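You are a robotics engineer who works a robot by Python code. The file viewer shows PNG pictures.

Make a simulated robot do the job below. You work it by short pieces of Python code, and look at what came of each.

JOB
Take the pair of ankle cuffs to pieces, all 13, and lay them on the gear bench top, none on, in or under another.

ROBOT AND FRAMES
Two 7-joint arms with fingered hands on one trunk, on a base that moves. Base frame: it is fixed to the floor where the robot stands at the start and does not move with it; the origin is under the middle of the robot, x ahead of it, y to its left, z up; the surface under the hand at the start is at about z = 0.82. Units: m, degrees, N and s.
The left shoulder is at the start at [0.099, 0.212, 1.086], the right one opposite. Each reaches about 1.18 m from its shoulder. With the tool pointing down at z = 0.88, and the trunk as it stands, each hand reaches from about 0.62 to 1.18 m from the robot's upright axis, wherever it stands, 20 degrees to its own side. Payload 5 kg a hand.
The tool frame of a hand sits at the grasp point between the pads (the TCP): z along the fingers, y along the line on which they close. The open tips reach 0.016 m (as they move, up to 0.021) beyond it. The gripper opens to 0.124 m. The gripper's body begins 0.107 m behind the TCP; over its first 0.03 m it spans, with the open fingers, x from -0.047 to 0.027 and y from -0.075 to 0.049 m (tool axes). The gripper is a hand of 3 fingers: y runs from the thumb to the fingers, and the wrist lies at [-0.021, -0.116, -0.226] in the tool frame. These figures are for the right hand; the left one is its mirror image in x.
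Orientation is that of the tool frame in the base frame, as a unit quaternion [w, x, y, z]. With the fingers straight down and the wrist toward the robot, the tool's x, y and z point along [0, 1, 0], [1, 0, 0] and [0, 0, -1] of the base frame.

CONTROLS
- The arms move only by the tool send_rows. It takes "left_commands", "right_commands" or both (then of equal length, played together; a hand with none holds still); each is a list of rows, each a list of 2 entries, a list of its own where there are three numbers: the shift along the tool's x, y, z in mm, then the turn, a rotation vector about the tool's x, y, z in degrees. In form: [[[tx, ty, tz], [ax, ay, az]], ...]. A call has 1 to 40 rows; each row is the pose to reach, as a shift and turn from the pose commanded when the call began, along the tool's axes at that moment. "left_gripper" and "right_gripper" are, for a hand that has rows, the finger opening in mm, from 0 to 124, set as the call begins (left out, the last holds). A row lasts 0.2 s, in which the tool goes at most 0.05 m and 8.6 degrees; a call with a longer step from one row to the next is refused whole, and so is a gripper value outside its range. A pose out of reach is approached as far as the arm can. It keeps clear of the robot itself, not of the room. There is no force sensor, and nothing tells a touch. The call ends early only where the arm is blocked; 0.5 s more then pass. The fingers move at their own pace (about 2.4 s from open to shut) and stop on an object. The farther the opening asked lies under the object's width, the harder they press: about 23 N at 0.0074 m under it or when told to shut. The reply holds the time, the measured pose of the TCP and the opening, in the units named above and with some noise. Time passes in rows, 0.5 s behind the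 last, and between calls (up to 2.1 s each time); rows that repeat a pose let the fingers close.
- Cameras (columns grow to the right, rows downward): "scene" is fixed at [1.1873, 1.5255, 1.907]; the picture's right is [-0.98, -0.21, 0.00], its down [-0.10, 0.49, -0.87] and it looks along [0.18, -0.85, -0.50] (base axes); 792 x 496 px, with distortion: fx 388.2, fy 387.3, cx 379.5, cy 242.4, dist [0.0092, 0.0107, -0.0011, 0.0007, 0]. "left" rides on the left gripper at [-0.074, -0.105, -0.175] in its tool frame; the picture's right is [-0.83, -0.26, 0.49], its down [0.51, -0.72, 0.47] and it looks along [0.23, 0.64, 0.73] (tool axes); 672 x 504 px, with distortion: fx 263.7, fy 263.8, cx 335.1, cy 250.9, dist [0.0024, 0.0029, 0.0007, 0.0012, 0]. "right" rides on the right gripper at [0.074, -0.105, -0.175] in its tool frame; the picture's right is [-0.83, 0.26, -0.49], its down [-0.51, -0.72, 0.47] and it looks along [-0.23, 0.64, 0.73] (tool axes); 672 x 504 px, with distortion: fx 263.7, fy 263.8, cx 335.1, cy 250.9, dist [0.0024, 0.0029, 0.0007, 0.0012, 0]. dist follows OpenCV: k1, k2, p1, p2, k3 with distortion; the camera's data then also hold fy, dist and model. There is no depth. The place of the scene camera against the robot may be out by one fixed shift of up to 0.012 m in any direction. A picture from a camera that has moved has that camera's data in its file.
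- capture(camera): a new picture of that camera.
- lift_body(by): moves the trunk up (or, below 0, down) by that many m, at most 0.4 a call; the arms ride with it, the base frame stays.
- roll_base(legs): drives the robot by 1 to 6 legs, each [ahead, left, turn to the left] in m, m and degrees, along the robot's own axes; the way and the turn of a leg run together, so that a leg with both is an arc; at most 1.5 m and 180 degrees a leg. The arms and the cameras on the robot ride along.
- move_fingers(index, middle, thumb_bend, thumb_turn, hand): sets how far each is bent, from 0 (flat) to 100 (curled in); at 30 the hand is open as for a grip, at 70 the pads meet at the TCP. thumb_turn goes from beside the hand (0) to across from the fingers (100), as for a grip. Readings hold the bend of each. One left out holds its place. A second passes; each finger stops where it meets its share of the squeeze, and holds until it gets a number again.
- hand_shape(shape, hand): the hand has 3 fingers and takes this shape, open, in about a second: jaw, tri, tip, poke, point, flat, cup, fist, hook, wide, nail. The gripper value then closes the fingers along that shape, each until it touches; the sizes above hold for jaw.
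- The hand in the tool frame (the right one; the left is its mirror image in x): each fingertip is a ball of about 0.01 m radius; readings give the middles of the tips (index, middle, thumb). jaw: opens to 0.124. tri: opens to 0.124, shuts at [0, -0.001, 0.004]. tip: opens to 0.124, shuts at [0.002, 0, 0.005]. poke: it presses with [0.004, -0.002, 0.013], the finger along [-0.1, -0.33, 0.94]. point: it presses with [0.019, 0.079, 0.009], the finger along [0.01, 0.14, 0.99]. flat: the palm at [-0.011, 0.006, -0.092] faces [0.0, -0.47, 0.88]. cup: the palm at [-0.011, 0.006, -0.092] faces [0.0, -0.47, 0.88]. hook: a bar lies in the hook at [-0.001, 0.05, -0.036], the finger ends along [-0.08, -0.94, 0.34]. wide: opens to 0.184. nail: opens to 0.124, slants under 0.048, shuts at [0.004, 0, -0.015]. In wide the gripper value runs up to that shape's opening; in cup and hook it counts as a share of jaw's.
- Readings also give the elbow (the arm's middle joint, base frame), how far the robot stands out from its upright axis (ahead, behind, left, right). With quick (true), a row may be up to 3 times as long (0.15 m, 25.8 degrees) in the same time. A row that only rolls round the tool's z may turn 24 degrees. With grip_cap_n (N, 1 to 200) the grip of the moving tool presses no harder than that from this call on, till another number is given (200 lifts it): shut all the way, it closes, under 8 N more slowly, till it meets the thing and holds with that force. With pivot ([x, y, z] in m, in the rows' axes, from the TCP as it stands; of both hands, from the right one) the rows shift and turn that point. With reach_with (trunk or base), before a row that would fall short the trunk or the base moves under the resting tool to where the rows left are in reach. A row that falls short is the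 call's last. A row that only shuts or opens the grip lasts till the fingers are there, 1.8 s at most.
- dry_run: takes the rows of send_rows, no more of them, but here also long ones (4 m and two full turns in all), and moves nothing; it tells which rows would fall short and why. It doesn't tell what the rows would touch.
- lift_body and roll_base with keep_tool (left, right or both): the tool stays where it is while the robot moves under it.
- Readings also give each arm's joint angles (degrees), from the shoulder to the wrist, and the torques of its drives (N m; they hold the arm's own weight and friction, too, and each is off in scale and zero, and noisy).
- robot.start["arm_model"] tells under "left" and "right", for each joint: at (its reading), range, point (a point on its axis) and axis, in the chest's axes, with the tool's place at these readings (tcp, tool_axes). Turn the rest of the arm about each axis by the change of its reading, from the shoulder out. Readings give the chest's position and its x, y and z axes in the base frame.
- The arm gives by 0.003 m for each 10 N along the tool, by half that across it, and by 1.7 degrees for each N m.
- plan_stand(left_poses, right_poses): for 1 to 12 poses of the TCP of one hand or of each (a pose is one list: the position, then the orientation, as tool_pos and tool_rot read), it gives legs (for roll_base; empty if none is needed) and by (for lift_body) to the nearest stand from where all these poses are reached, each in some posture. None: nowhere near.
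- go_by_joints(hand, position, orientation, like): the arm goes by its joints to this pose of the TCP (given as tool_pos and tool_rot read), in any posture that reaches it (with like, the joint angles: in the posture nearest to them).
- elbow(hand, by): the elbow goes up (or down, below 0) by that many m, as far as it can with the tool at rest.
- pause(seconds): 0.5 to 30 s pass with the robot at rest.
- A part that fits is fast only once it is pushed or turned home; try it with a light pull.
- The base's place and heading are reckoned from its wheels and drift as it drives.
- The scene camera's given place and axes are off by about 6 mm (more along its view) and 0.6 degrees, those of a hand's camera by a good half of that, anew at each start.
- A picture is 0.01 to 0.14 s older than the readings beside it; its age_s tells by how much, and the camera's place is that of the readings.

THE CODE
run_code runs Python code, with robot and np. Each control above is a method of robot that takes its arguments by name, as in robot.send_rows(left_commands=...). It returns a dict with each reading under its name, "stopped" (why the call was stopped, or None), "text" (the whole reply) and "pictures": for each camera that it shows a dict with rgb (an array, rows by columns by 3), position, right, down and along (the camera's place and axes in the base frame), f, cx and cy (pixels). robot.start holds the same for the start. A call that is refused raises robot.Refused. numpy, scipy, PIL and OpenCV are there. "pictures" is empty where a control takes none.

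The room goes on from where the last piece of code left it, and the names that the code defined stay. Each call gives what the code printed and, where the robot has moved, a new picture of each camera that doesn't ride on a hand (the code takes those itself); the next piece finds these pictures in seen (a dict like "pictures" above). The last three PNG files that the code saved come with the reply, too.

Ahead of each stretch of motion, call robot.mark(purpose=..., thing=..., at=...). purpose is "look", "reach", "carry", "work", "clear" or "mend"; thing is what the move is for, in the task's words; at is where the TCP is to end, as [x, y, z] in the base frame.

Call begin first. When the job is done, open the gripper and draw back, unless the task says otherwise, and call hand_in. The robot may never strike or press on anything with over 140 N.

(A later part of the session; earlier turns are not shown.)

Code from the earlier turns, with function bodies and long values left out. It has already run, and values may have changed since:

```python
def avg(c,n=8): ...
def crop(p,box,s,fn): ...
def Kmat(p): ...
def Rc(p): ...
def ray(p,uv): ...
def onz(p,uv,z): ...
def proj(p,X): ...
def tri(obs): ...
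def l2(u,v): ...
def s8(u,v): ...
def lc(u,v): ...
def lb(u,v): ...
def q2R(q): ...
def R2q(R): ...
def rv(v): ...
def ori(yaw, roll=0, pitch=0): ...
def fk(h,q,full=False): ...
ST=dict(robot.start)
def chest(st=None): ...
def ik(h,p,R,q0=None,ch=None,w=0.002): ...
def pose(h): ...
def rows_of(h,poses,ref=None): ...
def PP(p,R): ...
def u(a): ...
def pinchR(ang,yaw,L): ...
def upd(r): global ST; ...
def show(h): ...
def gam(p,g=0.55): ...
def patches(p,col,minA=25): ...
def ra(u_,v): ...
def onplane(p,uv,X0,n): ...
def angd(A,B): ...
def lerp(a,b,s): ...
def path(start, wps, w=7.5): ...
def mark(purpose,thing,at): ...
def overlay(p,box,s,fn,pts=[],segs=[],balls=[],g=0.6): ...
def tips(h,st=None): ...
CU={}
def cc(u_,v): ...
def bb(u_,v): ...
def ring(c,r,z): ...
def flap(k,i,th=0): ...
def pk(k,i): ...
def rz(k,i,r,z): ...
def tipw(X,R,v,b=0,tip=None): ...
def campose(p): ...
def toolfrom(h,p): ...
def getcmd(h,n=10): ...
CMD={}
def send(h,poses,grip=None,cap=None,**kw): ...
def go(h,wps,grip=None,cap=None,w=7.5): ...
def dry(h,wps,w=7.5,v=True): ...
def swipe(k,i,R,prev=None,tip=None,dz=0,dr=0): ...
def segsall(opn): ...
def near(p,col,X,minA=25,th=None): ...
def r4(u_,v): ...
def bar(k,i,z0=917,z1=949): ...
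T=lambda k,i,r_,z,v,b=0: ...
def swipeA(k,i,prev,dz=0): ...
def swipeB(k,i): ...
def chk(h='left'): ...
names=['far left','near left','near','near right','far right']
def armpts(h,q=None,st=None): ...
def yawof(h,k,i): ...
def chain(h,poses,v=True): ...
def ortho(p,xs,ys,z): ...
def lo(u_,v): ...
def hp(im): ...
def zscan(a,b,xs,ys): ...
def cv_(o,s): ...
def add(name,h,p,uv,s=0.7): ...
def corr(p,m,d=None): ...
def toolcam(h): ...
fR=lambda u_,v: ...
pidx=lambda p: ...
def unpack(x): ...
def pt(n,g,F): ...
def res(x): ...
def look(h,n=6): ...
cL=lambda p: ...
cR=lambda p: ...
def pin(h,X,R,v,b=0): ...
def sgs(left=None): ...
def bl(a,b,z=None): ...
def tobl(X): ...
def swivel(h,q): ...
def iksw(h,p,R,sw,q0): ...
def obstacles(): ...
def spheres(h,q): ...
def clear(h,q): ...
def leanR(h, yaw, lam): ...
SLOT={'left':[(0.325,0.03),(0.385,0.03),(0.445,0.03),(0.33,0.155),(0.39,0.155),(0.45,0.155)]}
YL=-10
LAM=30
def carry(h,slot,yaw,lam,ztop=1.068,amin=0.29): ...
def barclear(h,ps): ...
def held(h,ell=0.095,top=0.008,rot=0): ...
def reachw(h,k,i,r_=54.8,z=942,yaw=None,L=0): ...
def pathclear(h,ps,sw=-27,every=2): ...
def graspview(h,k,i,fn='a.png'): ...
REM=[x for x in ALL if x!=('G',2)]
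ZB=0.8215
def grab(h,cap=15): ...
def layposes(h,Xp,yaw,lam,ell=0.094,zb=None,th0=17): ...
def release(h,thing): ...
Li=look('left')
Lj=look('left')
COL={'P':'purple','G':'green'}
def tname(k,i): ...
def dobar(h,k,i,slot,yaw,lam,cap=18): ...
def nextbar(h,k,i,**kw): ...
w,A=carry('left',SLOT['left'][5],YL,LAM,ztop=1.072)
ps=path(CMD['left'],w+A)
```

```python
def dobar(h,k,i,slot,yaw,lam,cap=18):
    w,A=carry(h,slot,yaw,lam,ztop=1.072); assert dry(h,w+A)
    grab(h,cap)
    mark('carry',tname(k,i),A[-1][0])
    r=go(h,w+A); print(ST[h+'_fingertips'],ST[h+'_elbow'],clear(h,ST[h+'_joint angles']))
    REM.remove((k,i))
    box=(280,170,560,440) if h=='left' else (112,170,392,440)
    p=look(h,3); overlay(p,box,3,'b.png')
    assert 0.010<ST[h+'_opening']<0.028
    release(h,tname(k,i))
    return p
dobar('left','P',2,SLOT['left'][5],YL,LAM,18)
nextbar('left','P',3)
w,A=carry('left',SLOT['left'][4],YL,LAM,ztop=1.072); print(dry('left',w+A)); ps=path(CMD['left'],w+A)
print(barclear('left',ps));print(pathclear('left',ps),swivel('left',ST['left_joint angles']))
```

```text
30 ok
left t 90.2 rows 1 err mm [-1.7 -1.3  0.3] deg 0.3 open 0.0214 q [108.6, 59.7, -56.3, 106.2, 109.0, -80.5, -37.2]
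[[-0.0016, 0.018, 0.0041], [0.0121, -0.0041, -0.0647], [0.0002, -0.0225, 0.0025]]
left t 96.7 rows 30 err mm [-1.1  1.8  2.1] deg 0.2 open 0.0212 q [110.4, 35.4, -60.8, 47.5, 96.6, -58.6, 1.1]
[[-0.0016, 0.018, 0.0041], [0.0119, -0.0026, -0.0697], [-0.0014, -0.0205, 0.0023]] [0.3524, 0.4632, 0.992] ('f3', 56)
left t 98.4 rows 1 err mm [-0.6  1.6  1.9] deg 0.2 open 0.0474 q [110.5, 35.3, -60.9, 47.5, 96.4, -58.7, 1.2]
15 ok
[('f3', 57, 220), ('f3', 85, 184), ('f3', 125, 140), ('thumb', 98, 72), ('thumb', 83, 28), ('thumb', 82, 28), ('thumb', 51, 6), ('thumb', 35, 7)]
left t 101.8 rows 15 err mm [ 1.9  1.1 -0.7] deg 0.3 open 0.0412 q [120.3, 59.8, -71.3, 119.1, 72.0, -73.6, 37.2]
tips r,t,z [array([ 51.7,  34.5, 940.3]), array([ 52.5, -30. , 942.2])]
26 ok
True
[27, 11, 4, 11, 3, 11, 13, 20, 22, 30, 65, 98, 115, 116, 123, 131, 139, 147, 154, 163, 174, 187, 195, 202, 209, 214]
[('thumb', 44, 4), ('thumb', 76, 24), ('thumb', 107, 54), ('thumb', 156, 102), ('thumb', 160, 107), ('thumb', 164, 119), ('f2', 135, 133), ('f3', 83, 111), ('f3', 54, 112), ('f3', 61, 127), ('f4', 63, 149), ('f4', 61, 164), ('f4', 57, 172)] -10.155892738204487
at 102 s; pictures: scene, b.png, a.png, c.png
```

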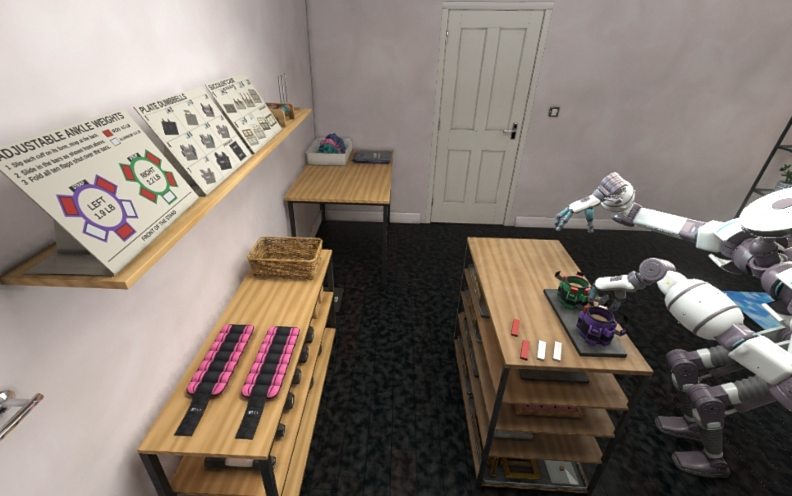

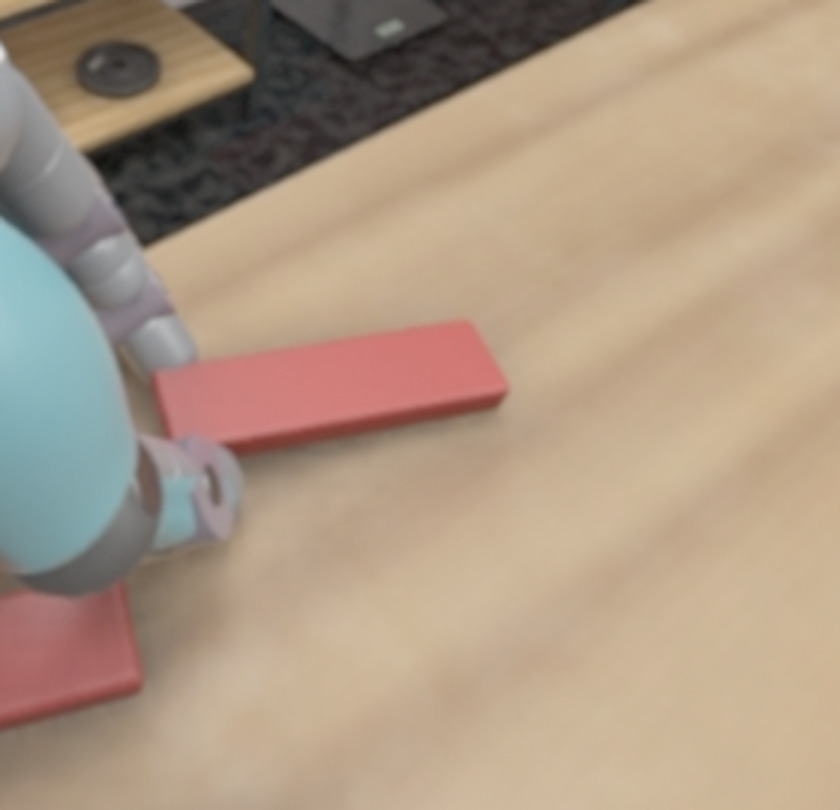

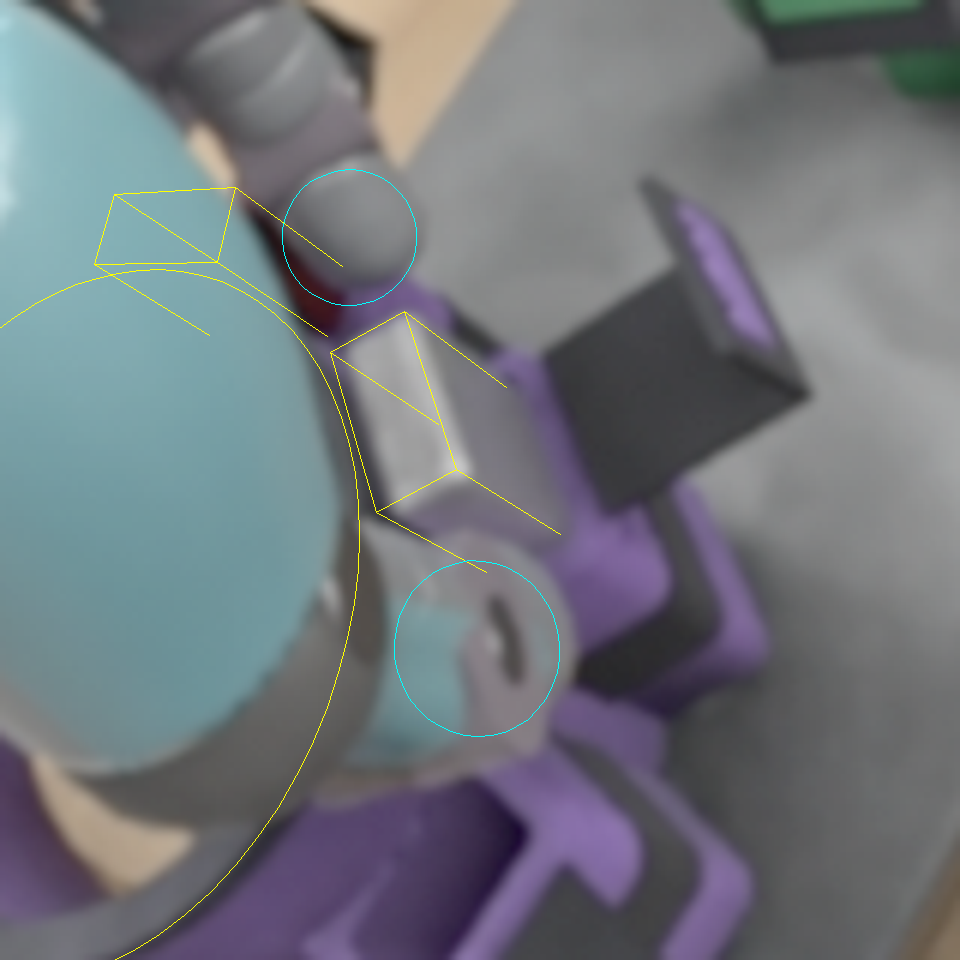

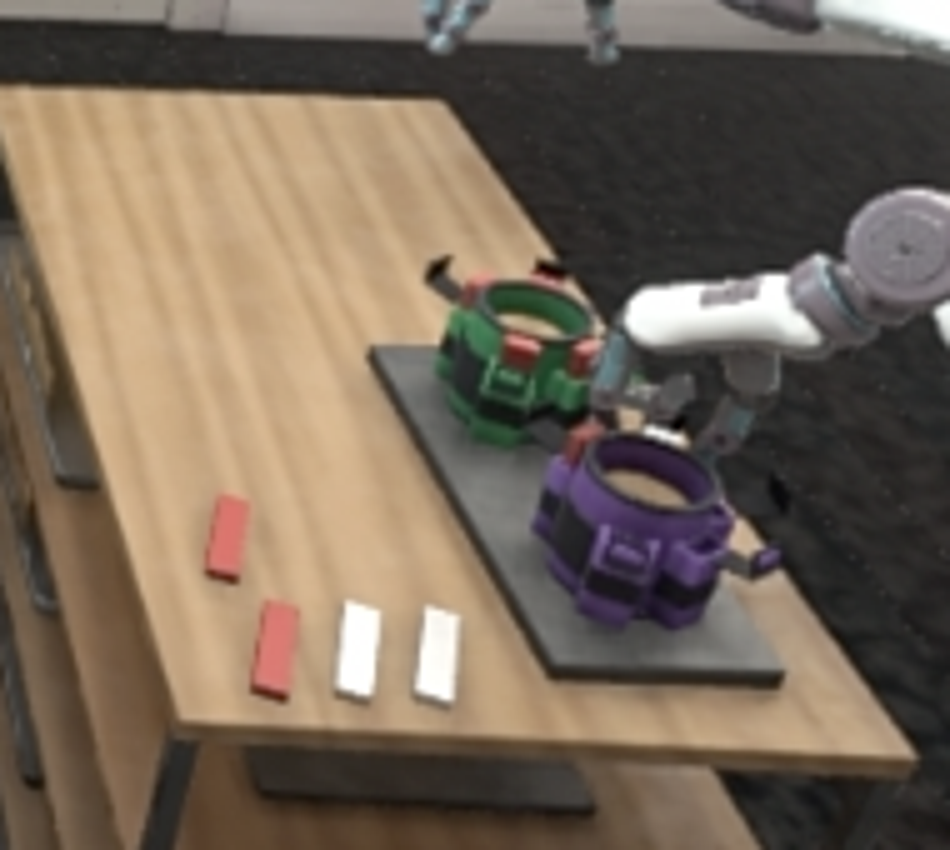

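```python
dobar('left','P',3,SLOT['left'][4],YL,LAM,15)
nextbar('left','P',4,r_=55.5)
w,A=carry('left',SLOT['left'][3],YL,LAM,ztop=1.072); print(dry('left',w+A)); ps=path(CMD['left'],w+A)
print(barclear('left',ps));print(pathclear('left',ps),swivel('left',ST['left_joint angles']))
```

```text
26 ok
left t 103.5 rows 1 err mm [ 1.7  1.2 -0.4] deg 0.3 open 0.0202 q [120.3, 59.8, -71.2, 119.2, 72.0, -73.6, 37.2]
[[-0.0025, 0.0173, 0.0052], [0.0129, -0.0045, -0.0643], [0.0, -0.0236, 0.0033]]
left t 109.1 rows 26 err mm [1.4 0.3 0.1] deg 0.3 open 0.0201 q [106.4, 44.2, -61.7, 65.9, 93.8, -55.6, 11.9]
[[-0.0028, 0.015, 0.0033], [0.0127, -0.0021, -0.0715], [-0.0017, -0.0187, 0.0029]] [0.3041, 0.521, 0.9792] ('f4', 59)
left t 110.8 rows 1 err mm [0.6 0.5 1.4] deg 0.4 open 0.0486 q [106.5, 44.2, -61.8, 65.8, 93.6, -55.8, 12.0]
13 ok
[('f4', 63, 169), ('f4', 90, 135), ('thumb', 101, 93), ('thumb', 86, 48), ('thumb', 84, 30), ('thumb', 52, 7), ('thumb', 35, 8)]
left t 114.0 rows 13 err mm [ 0.6 -0.8  1.3] deg 0.4 open 0.0425 q [128.7, 46.0, -82.4, 111.8, 57.8, -104.9, 96.0]
tips r,t,z [array([ 55. ,  32.6, 942.9]), array([ 55.4, -30.9, 943. ])]
27 ok
True
[27, 12, 3, 13, 2, 15, 8, 23, 25, 25, 41, 48, 56, 60, 63, 67, 81, 91, 99, 106, 117, 130, 144, 153, 162, 170, 175]
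[('thumb', 44, 5), ('thumb', 75, 23), ('thumb', 106, 52), ('thumb', 152, 98), ('thumb', 164, 111), ('thumb', 161, 110), ('thumb', 146, 103), ('thumb', 89, 60), ('thumb', 51, 50), ('thumb', 53, 63), ('thumb', 60, 88), ('palm', 59, 111), ('palm', 57, 121), ('cam', 50, 129)] -4.321823363964821
at 114 s; pictures: scene, b.png, a.png, c.png
```

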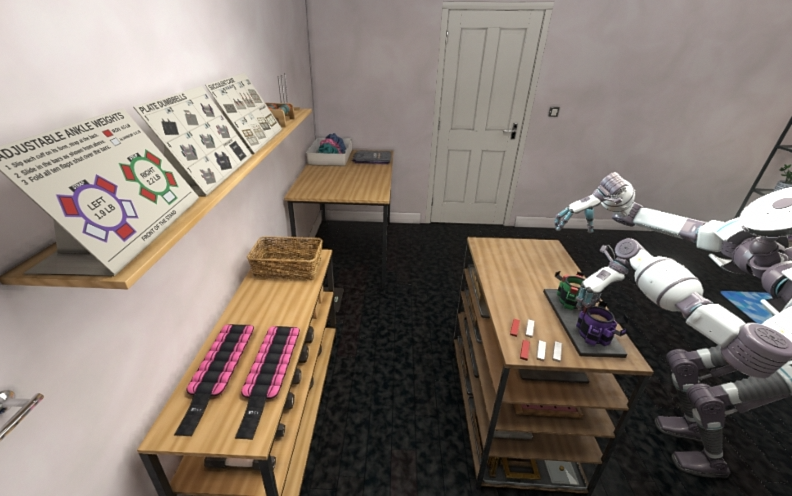

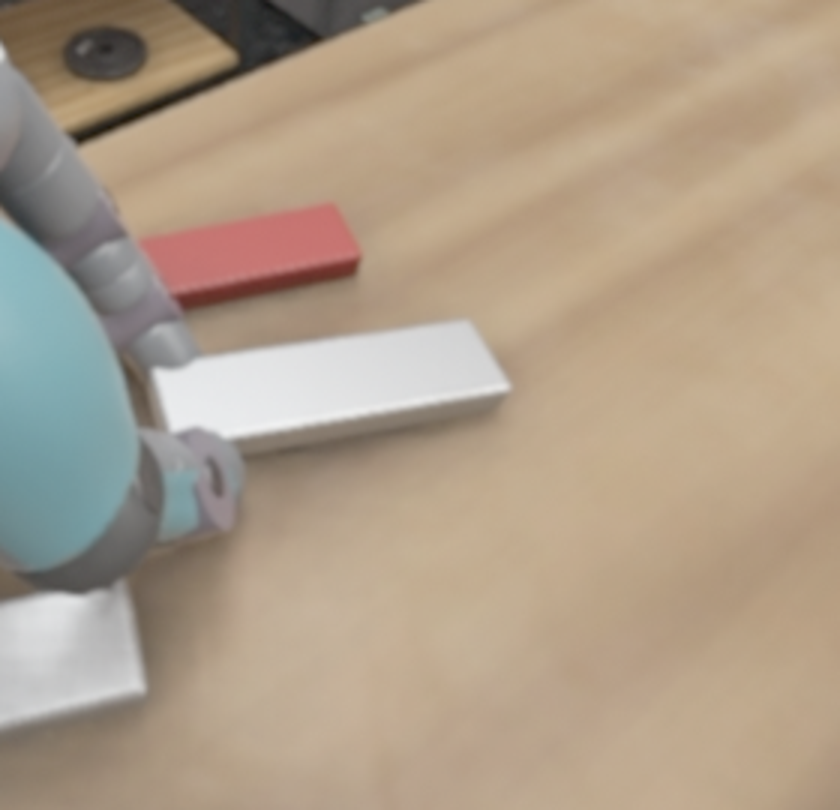

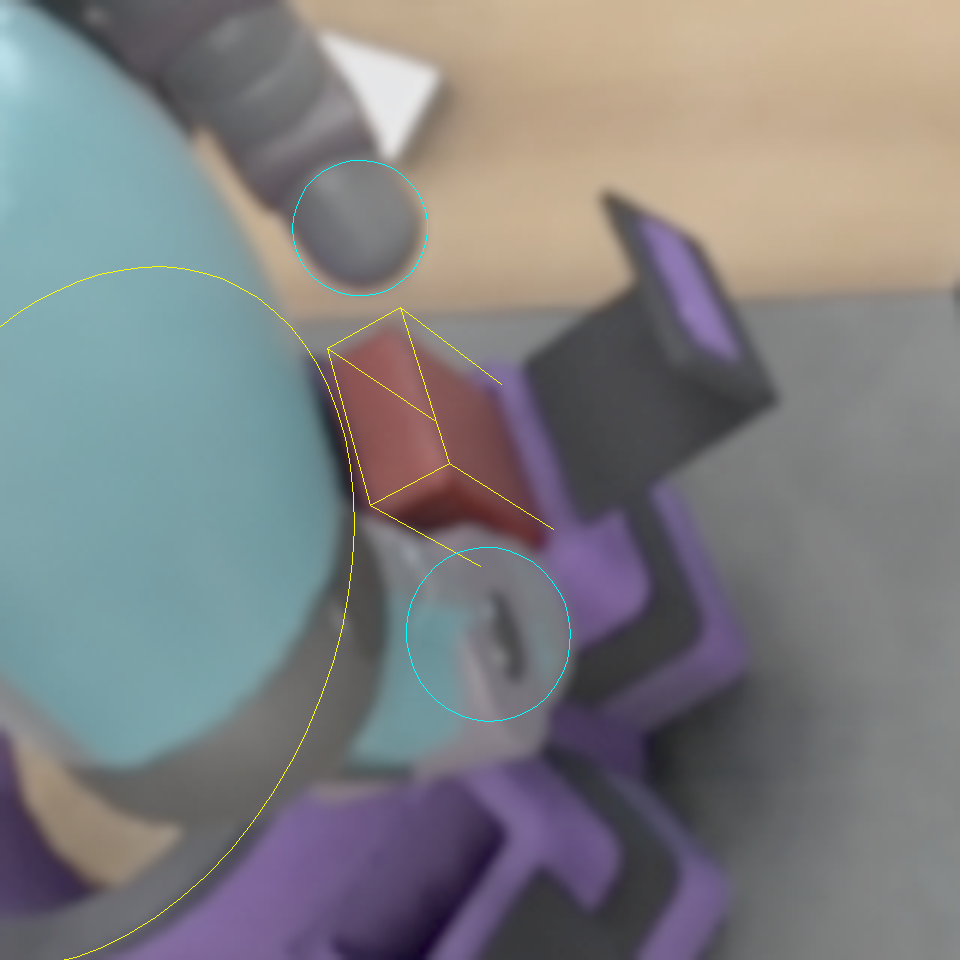

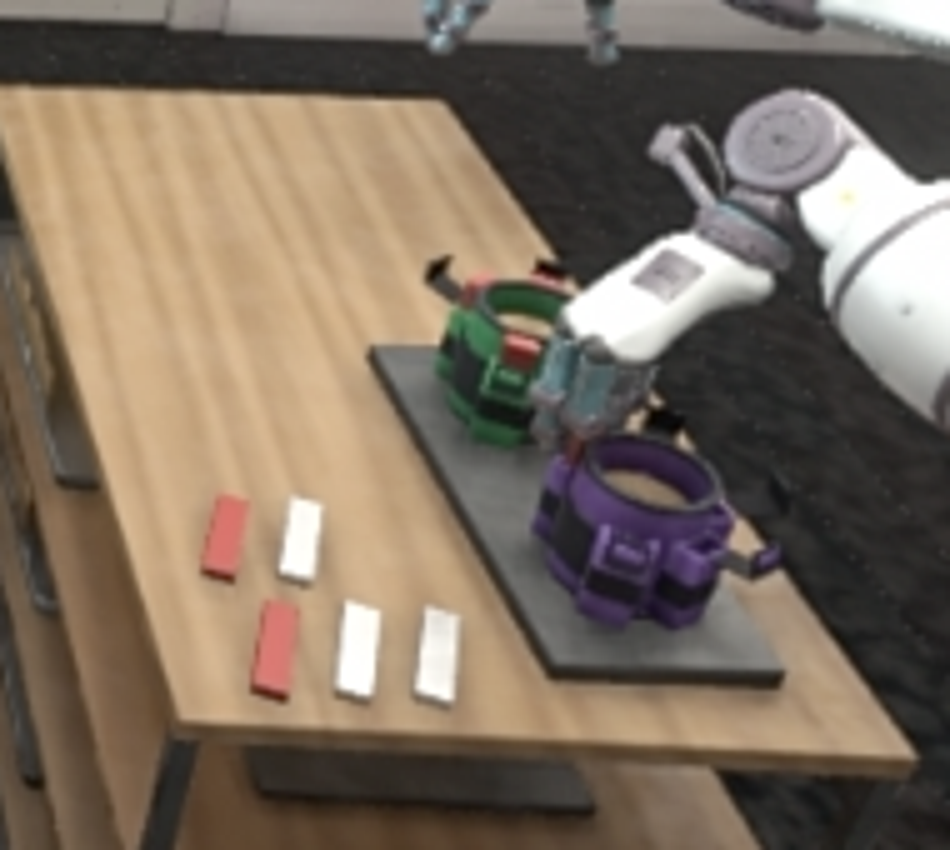

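```python
def release(h,thing):
    p,R=CMD[h]; mark('clear',thing,p)
    return send(h,[(p,R)],grip=39)
def sdiff(a,b,box):
    A_=a['rgb'][box[1]:box[3],box[0]:box[2]].astype(float);B_=b['rgb'][box[1]:box[3],box[0]:box[2]].astype(float); return np.abs(A_-B_).mean()
Sa=avg('scene',4)
w,A=carry('left',SLOT['left'][3],YL,LAM,ztop=1.072)
grab('left',18)
mark('carry',tname('P',4),A[-1][0])
r=go('left',[(w[0][0]+[0,0,0.006],w[0][1],0.016)])
Sb=avg('scene',4); d=sdiff(Sa,Sb,(582,334,616,348)); print(d)
overlay(Sb,(470,220,660,390),5,'c.png',g=.8)
Lh=look('left',3); overlay(Lh,(240,220,480,460),4,'a.png',segs=sgs([]))
if d<4:
    r=go('left',w[1:]+A); REM.remove(('P',4)); print(ST['left_fingertips'])
    p=look('left',3); overlay(p,(280,170,560,440),3,'b.png')
    assert 0.010<ST['left_opening']<0.028
    release('left',tname('P',4))
```

```text
left t 115.9 rows 1 err mm [ 0.5 -1.   1. ] deg 0.4 open 0.0209 q [128.7, 46.0, -82.3, 111.8, 57.8, -104.9, 96.0]
[[-0.0018, 0.019, 0.0052], [0.012, -0.0052, -0.0646], [0.0009, -0.0219, 0.0031]]
left t 117.6 rows 6 err mm [ 0.4 -0.5 -0.1] deg 0.4 open 0.0208 q [139.8, 45.4, -85.8, 109.0, 65.8, -105.5, 94.0]
1.8858543417366946
left t 122.3 rows 22 err mm [-0.2  1.3  1.7] deg 0.2 open 0.0192 q [108.9, 52.8, -71.3, 79.5, 96.5, -49.4, 19.4]
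[[-0.0018, 0.019, 0.0052], [0.0127, -0.0032, -0.0704], [-0.0023, -0.0196, 0.0044]]
left t 124.0 rows 1 err mm [-0.   0.7  1.8] deg 0.3 open 0.0381 q [109.0, 52.8, -71.5, 79.6, 96.2, -49.5, 19.6]
at 124 s; pictures: scene, c.png, a.png, b.png
```

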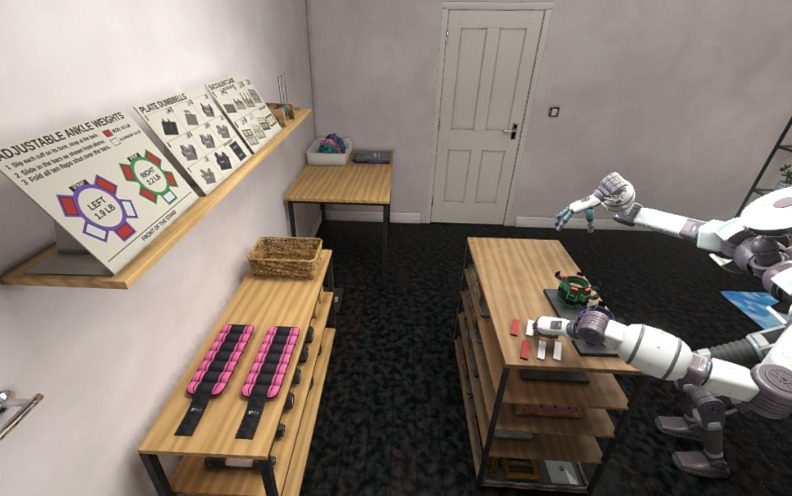

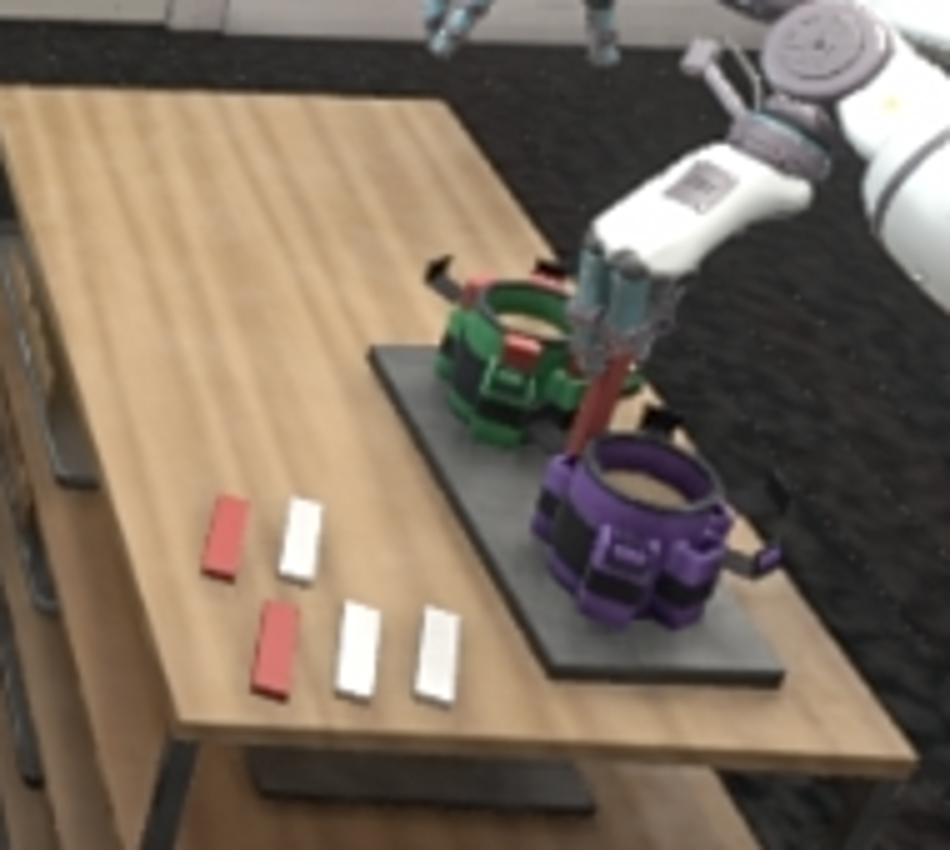

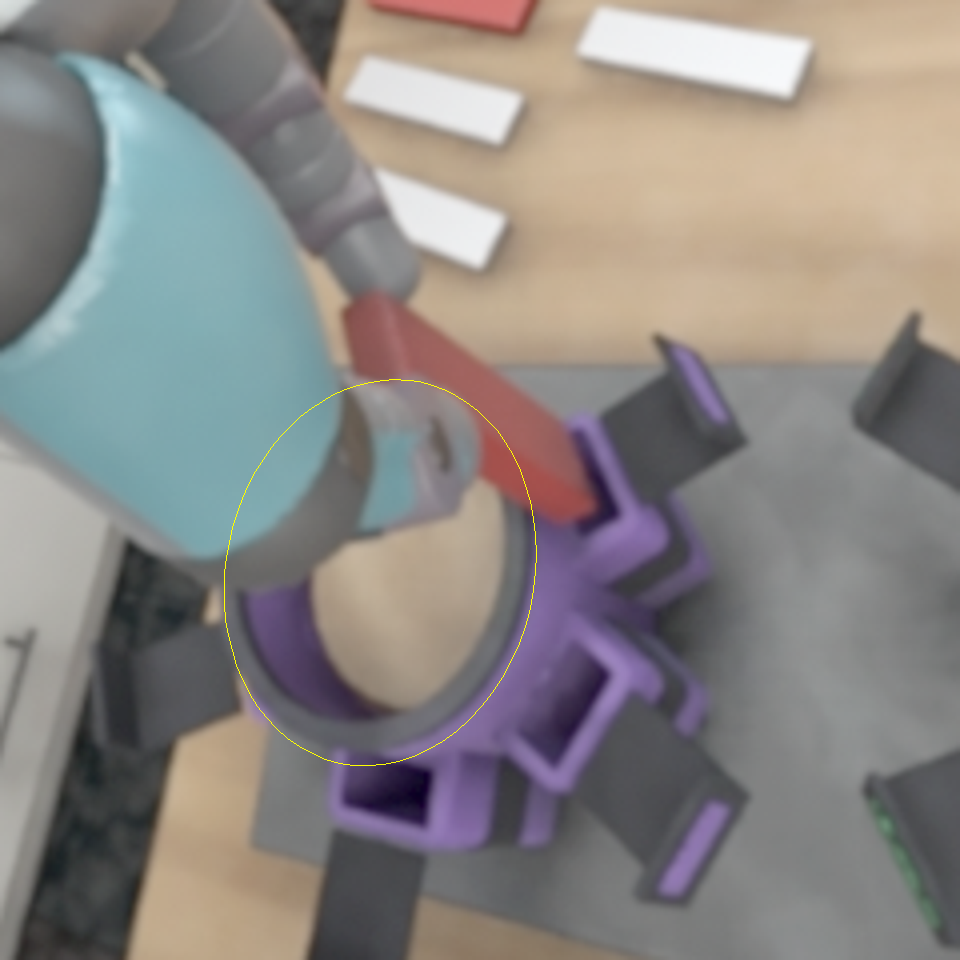

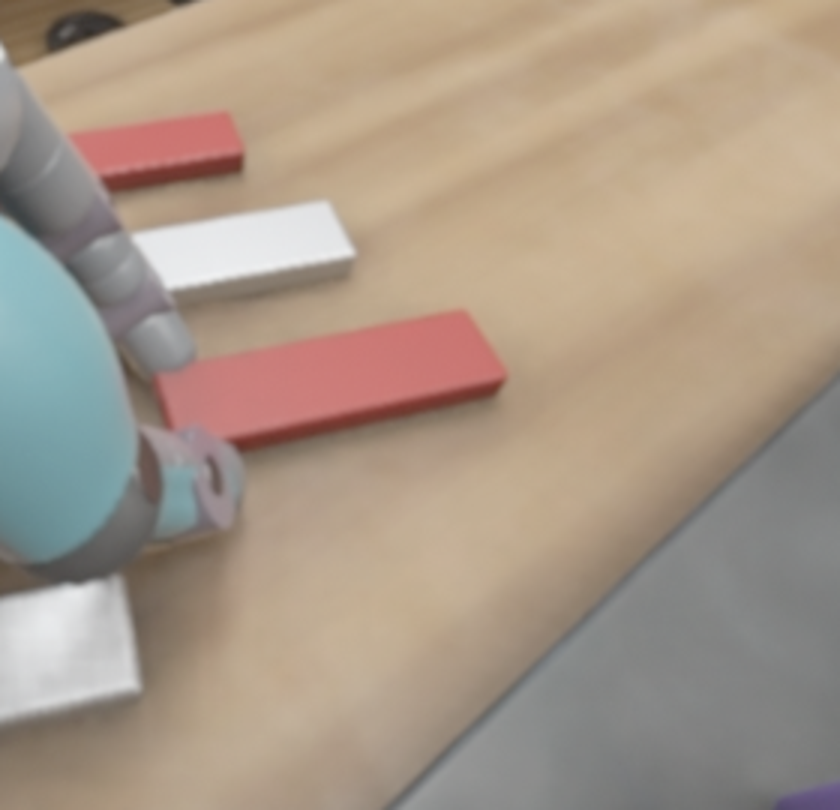

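```python
h='left'; p,R=CMD[h]; Rk=ori(7.0)
JAW={'left':np.array([0.002,0,0.004]),'right':np.array([-0.002,0,0.004])}
def jw(h,X,R,v,b=0): return (np.array(X)-R@JAW[h],R,v,b)
cP=np.r_[CU['P'][:2],0]
up=p-R[:,2]*0.02+[0,0,0.012]; hov=jw(h,cP+[0,0,0.99],Rk,0)[0]
mid=lerp((up,R),(hov,Rk),0.5); m=np.r_[(up*0.8+hov*0.2)[:2],0.995]
w=[(up,R,0.02,0.012),(m,mid[1],0.045,0.05),(hov,Rk,0.04)]
dst=bl(0.385,0.41,0)
rest=[jw(h,cP+[0,0,0.938],Rk,0.015),jw(h,cP+[0,0,1.063],Rk,0.02),jw(h,dst+[0,0,1.06],Rk,0.04),jw(h,dst+[0,0,0.917],Rk,0.03)]
assert dry(h,w+rest); print(pathclear(h,path(CMD[h],w+rest),every=3))
mark('reach','purple ankle cuff',rest[0][0])
r=go(h,w)
r=upd(robot.hand_shape(shape='jaw',hand='left')); print(ST['left_fingertips'],ST['left_opening'])
Lm=look('left'); overlay(Lm,(240,200,520,480),4,'a.png',segs=sgs([])+[s for i in range(5) for s in flap('P',i,80)],balls=[(t,0.01) for t in tips('left')])
S2=avg('scene',4); overlay(S2,(470,220,660,390),5,'c.png',g=.8)
```

```text
32 ok
[('palm', 59, 122), ('thumb', 69, 65), ('thumb', 87, 38), ('thumb', 54, 8), ('thumb', 53, 7), ('thumb', 113, 61), ('thumb', 153, 100), ('f1', 148, 103), ('elbow', 106, 137), ('elbow', 82, 146), ('f0', 46, 126)]
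left t 126.4 rows 9 err mm [-3.4  0.9  2.2] deg 0.3 open 0.0386 q [132.6, 59.4, -79.9, 118.4, 66.2, -86.8, 65.3]
[[-0.0086, 0.0698, 0.0038], [0.017, 0.0628, 0.0059], [-0.0002, -0.0705, 0.0024]] 0.1155
at 130 s; pictures: scene, a.png, c.png
```

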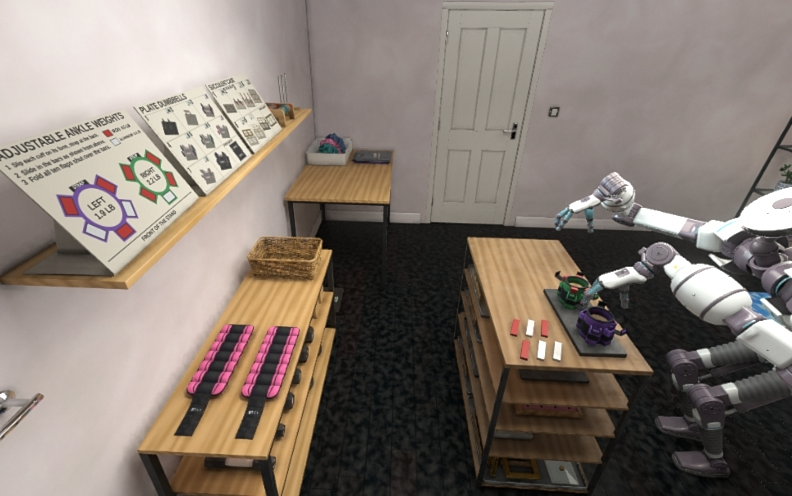

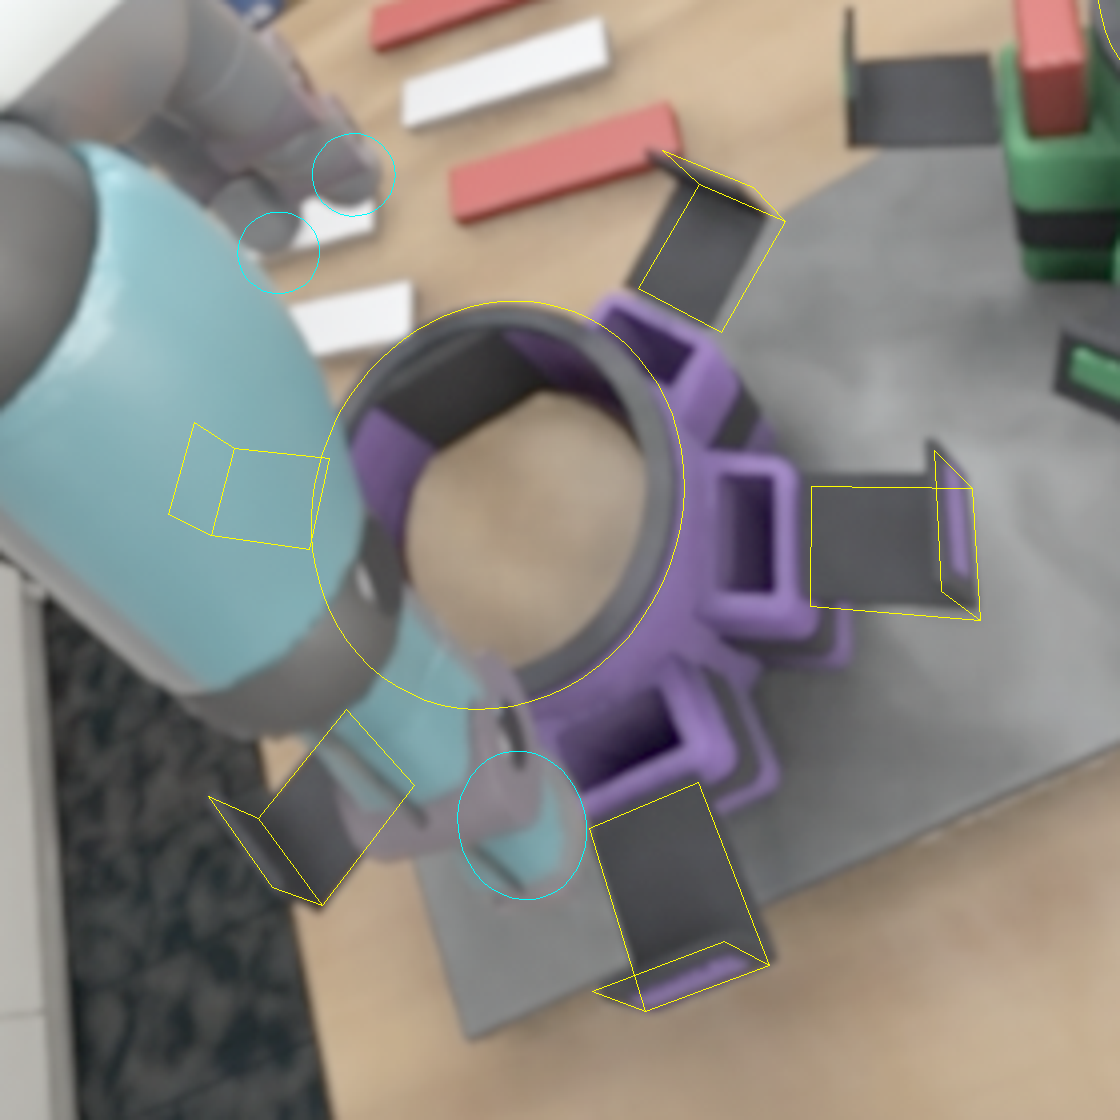

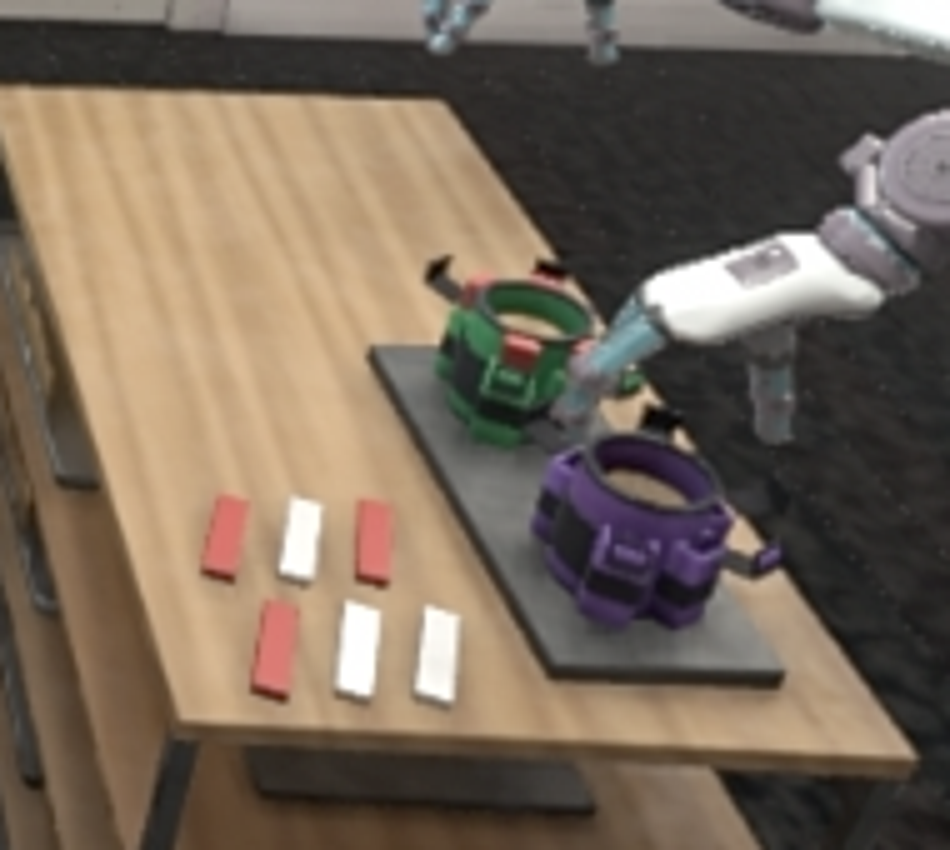

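```python
cP=np.array([0.5897,0.2408,0])
r=go(h,[jw(h,cP+[0,0,0.938],Rk,0.013)],grip=112); print(ST['left_fingertips'],tips(h))
r=send(h,[CMD[h]],grip=0,cap=14); print(ST['left_fingertips'],ST['left_bend'])
Lm=look('left'); overlay(Lm,(240,200,520,480),4,'a.png',segs=sgs([]),balls=[(t,0.01) for t in tips('left')])
assert 0.08<ST['left_opening']<0.10
mark('work','purple ankle cuff',jw(h,cP+[0,0,0.962],Rk,0)[0])
r=go(h,[jw(h,cP+[0,0,0.962],Rk,0.008)]); print(ST['left_fingertips'],ST['left_joint torques'])
Ln=look('left'); overlay(Ln,(240,200,520,480),4,'b.png')
S2=avg('scene',4); overlay(S2,(520,260,660,390),7,'c.png',g=.8)
```

```text
left t 133.6 rows 5 err mm [-2.   1.1  1. ] deg 0.1 open 0.1139 q [128.5, 60.3, -82.0, 119.8, 62.1, -83.3, 66.9]
[[-0.0074, 0.0643, 0.006], [0.0155, 0.0648, 0.0044], [-0.0003, -0.0664, 0.0043]] [array([0.6526, 0.2404, 0.9369]), array([0.6503, 0.2632, 0.9385]), array([0.522 , 0.2314, 0.9388])]
left t 135.3 rows 1 err mm [-1.7  1.3  1. ] deg 0.1 open 0.0909 q [128.5, 60.3, -82.0, 119.8, 62.0, -83.3, 66.9]
[[-0.0076, 0.0528, 0.0057], [0.0165, 0.0535, 0.0052], [0.0002, -0.0579, 0.0039]] [42.0, 41.0, 40.0, 99.0]
left t 136.7 rows 4 err mm [-0.9  0.2  0.6] deg 0.2 open 0.0857 q [131.2, 59.7, -82.0, 118.9, 64.3, -84.6, 66.2]
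[[-0.0087, 0.0515, 0.0046], [0.0158, 0.0516, 0.0046], [-0.001, -0.0533, 0.0035]] [34.76, -2.7, 14.21, -1.68, -0.94, 0.74, -0.07]
at 137 s; pictures: scene, a.png, b.png, c.png
```

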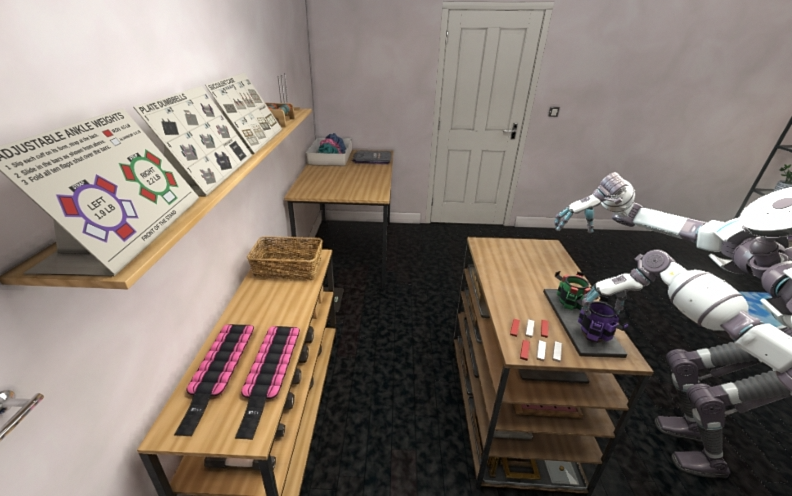

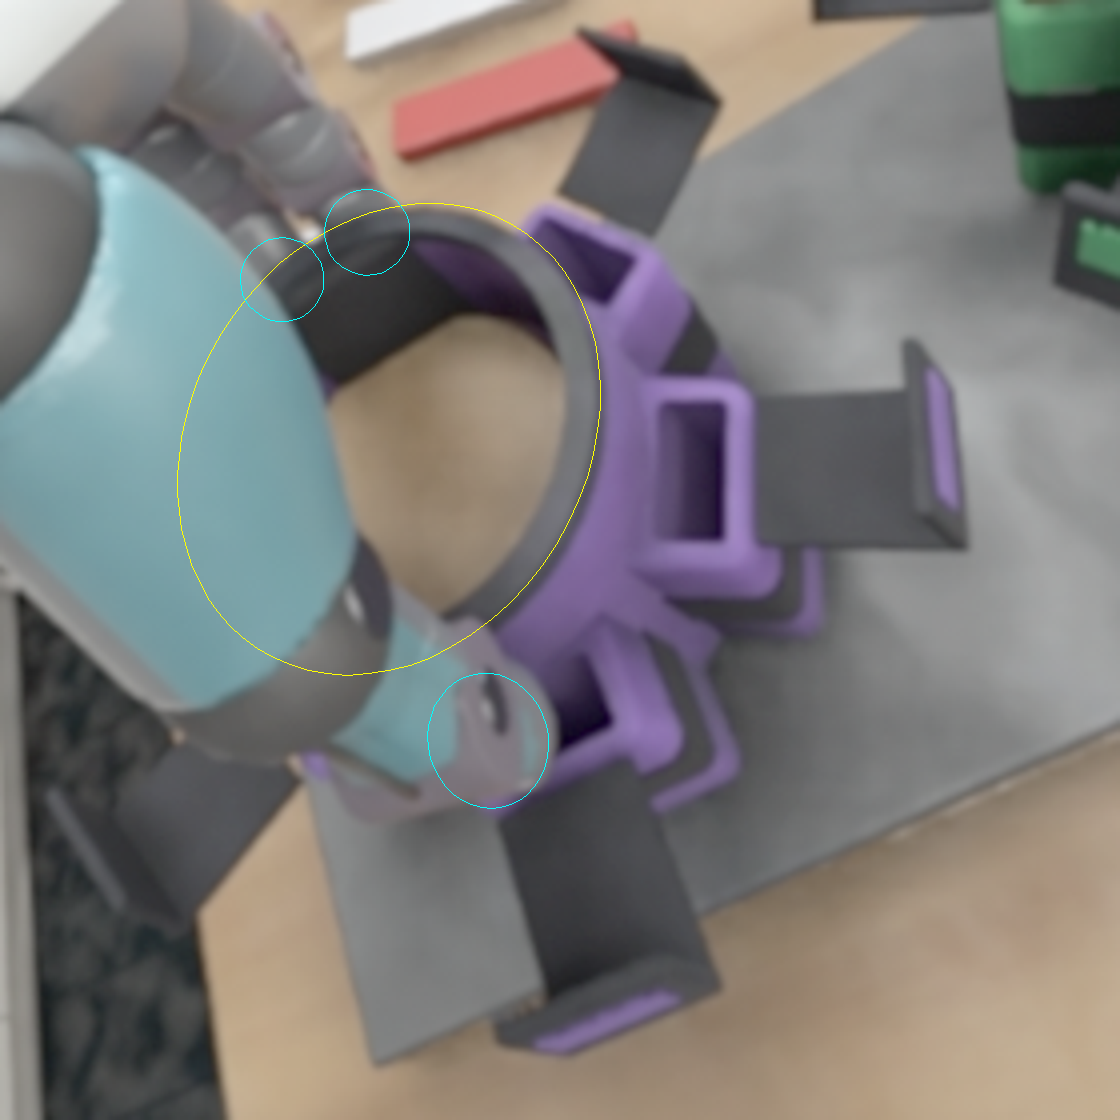

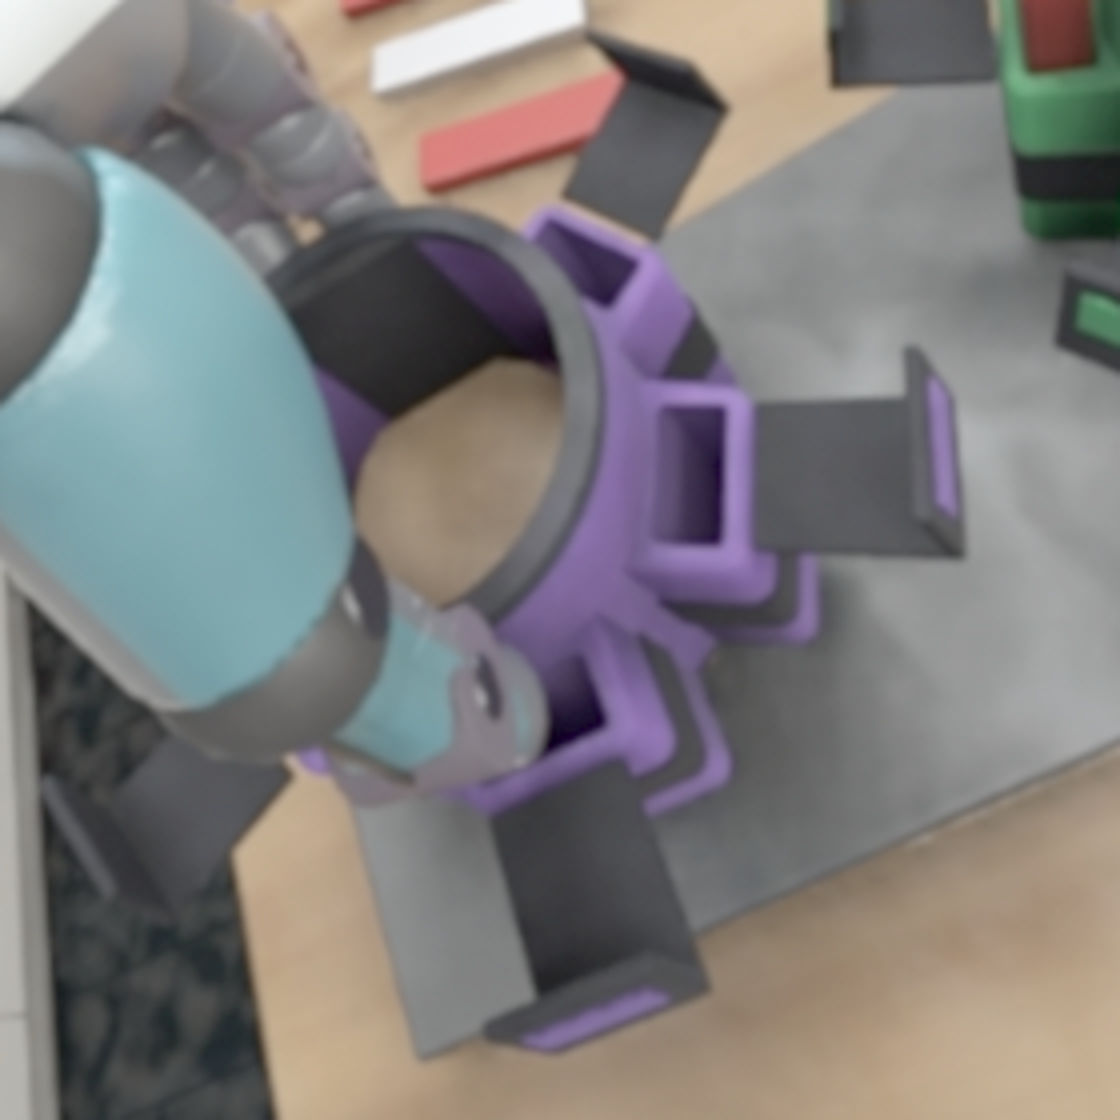

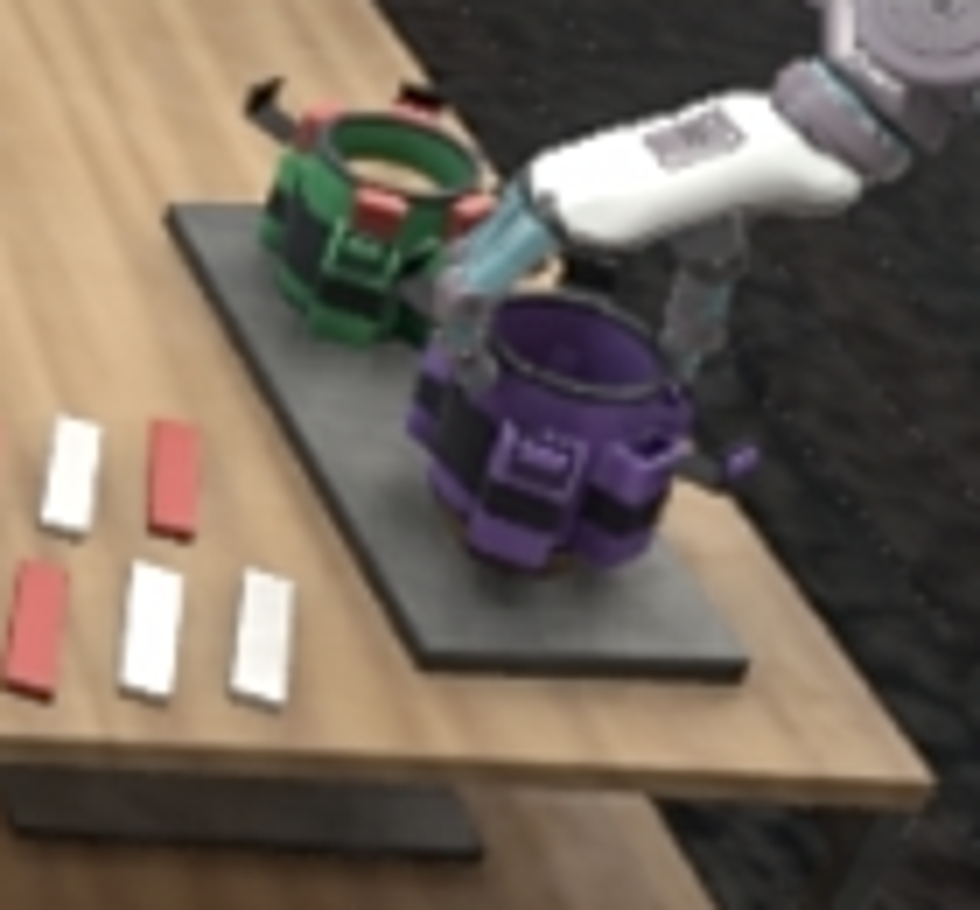

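```python
dst=bl(0.385,0.41,0)
w=[jw(h,cP+[0,0,1.025],Rk,0.014),jw(h,cP+[0,0,1.066],Rk,0.022,0.015),jw(h,dst+[0,0,1.06],Rk,0.04,0.05),jw(h,dst+[0,0,0.94],Rk,0.028),jw(h,dst+[0,0,0.919],Rk,0.009)]
assert dry(h,w)
mark('carry','purple ankle cuff',w[-1][0])
r=go(h,w); print(ST['left_fingertips'],ST['left_joint torques'],ST['left_elbow'])
Lo=look('left'); overlay(Lo,(240,200,520,480),4,'a.png')
S2=avg('scene',4); overlay(S2,(470,220,660,390),6,'c.png',g=.8)
Ro=look('right'); overlay(Ro,(0,0,336,330),3.2,'b.png')
```

```text
22 ok
left t 141.6 rows 22 err mm [1.5 0.7 0.1] deg 0.1 open 0.0851 q [127.6, 18.2, -85.0, 65.6, 58.4, -74.5, 57.6]
[[-0.0078, 0.0526, 0.0049], [0.0147, 0.052, 0.0038], [-0.0002, -0.0526, 0.004]] [52.65, 0.12, 13.19, -0.43, -0.73, 0.59, -0.19] [0.4183, 0.3253, 1.1045]
at 142 s; pictures: scene, a.png, c.png, b.png
```

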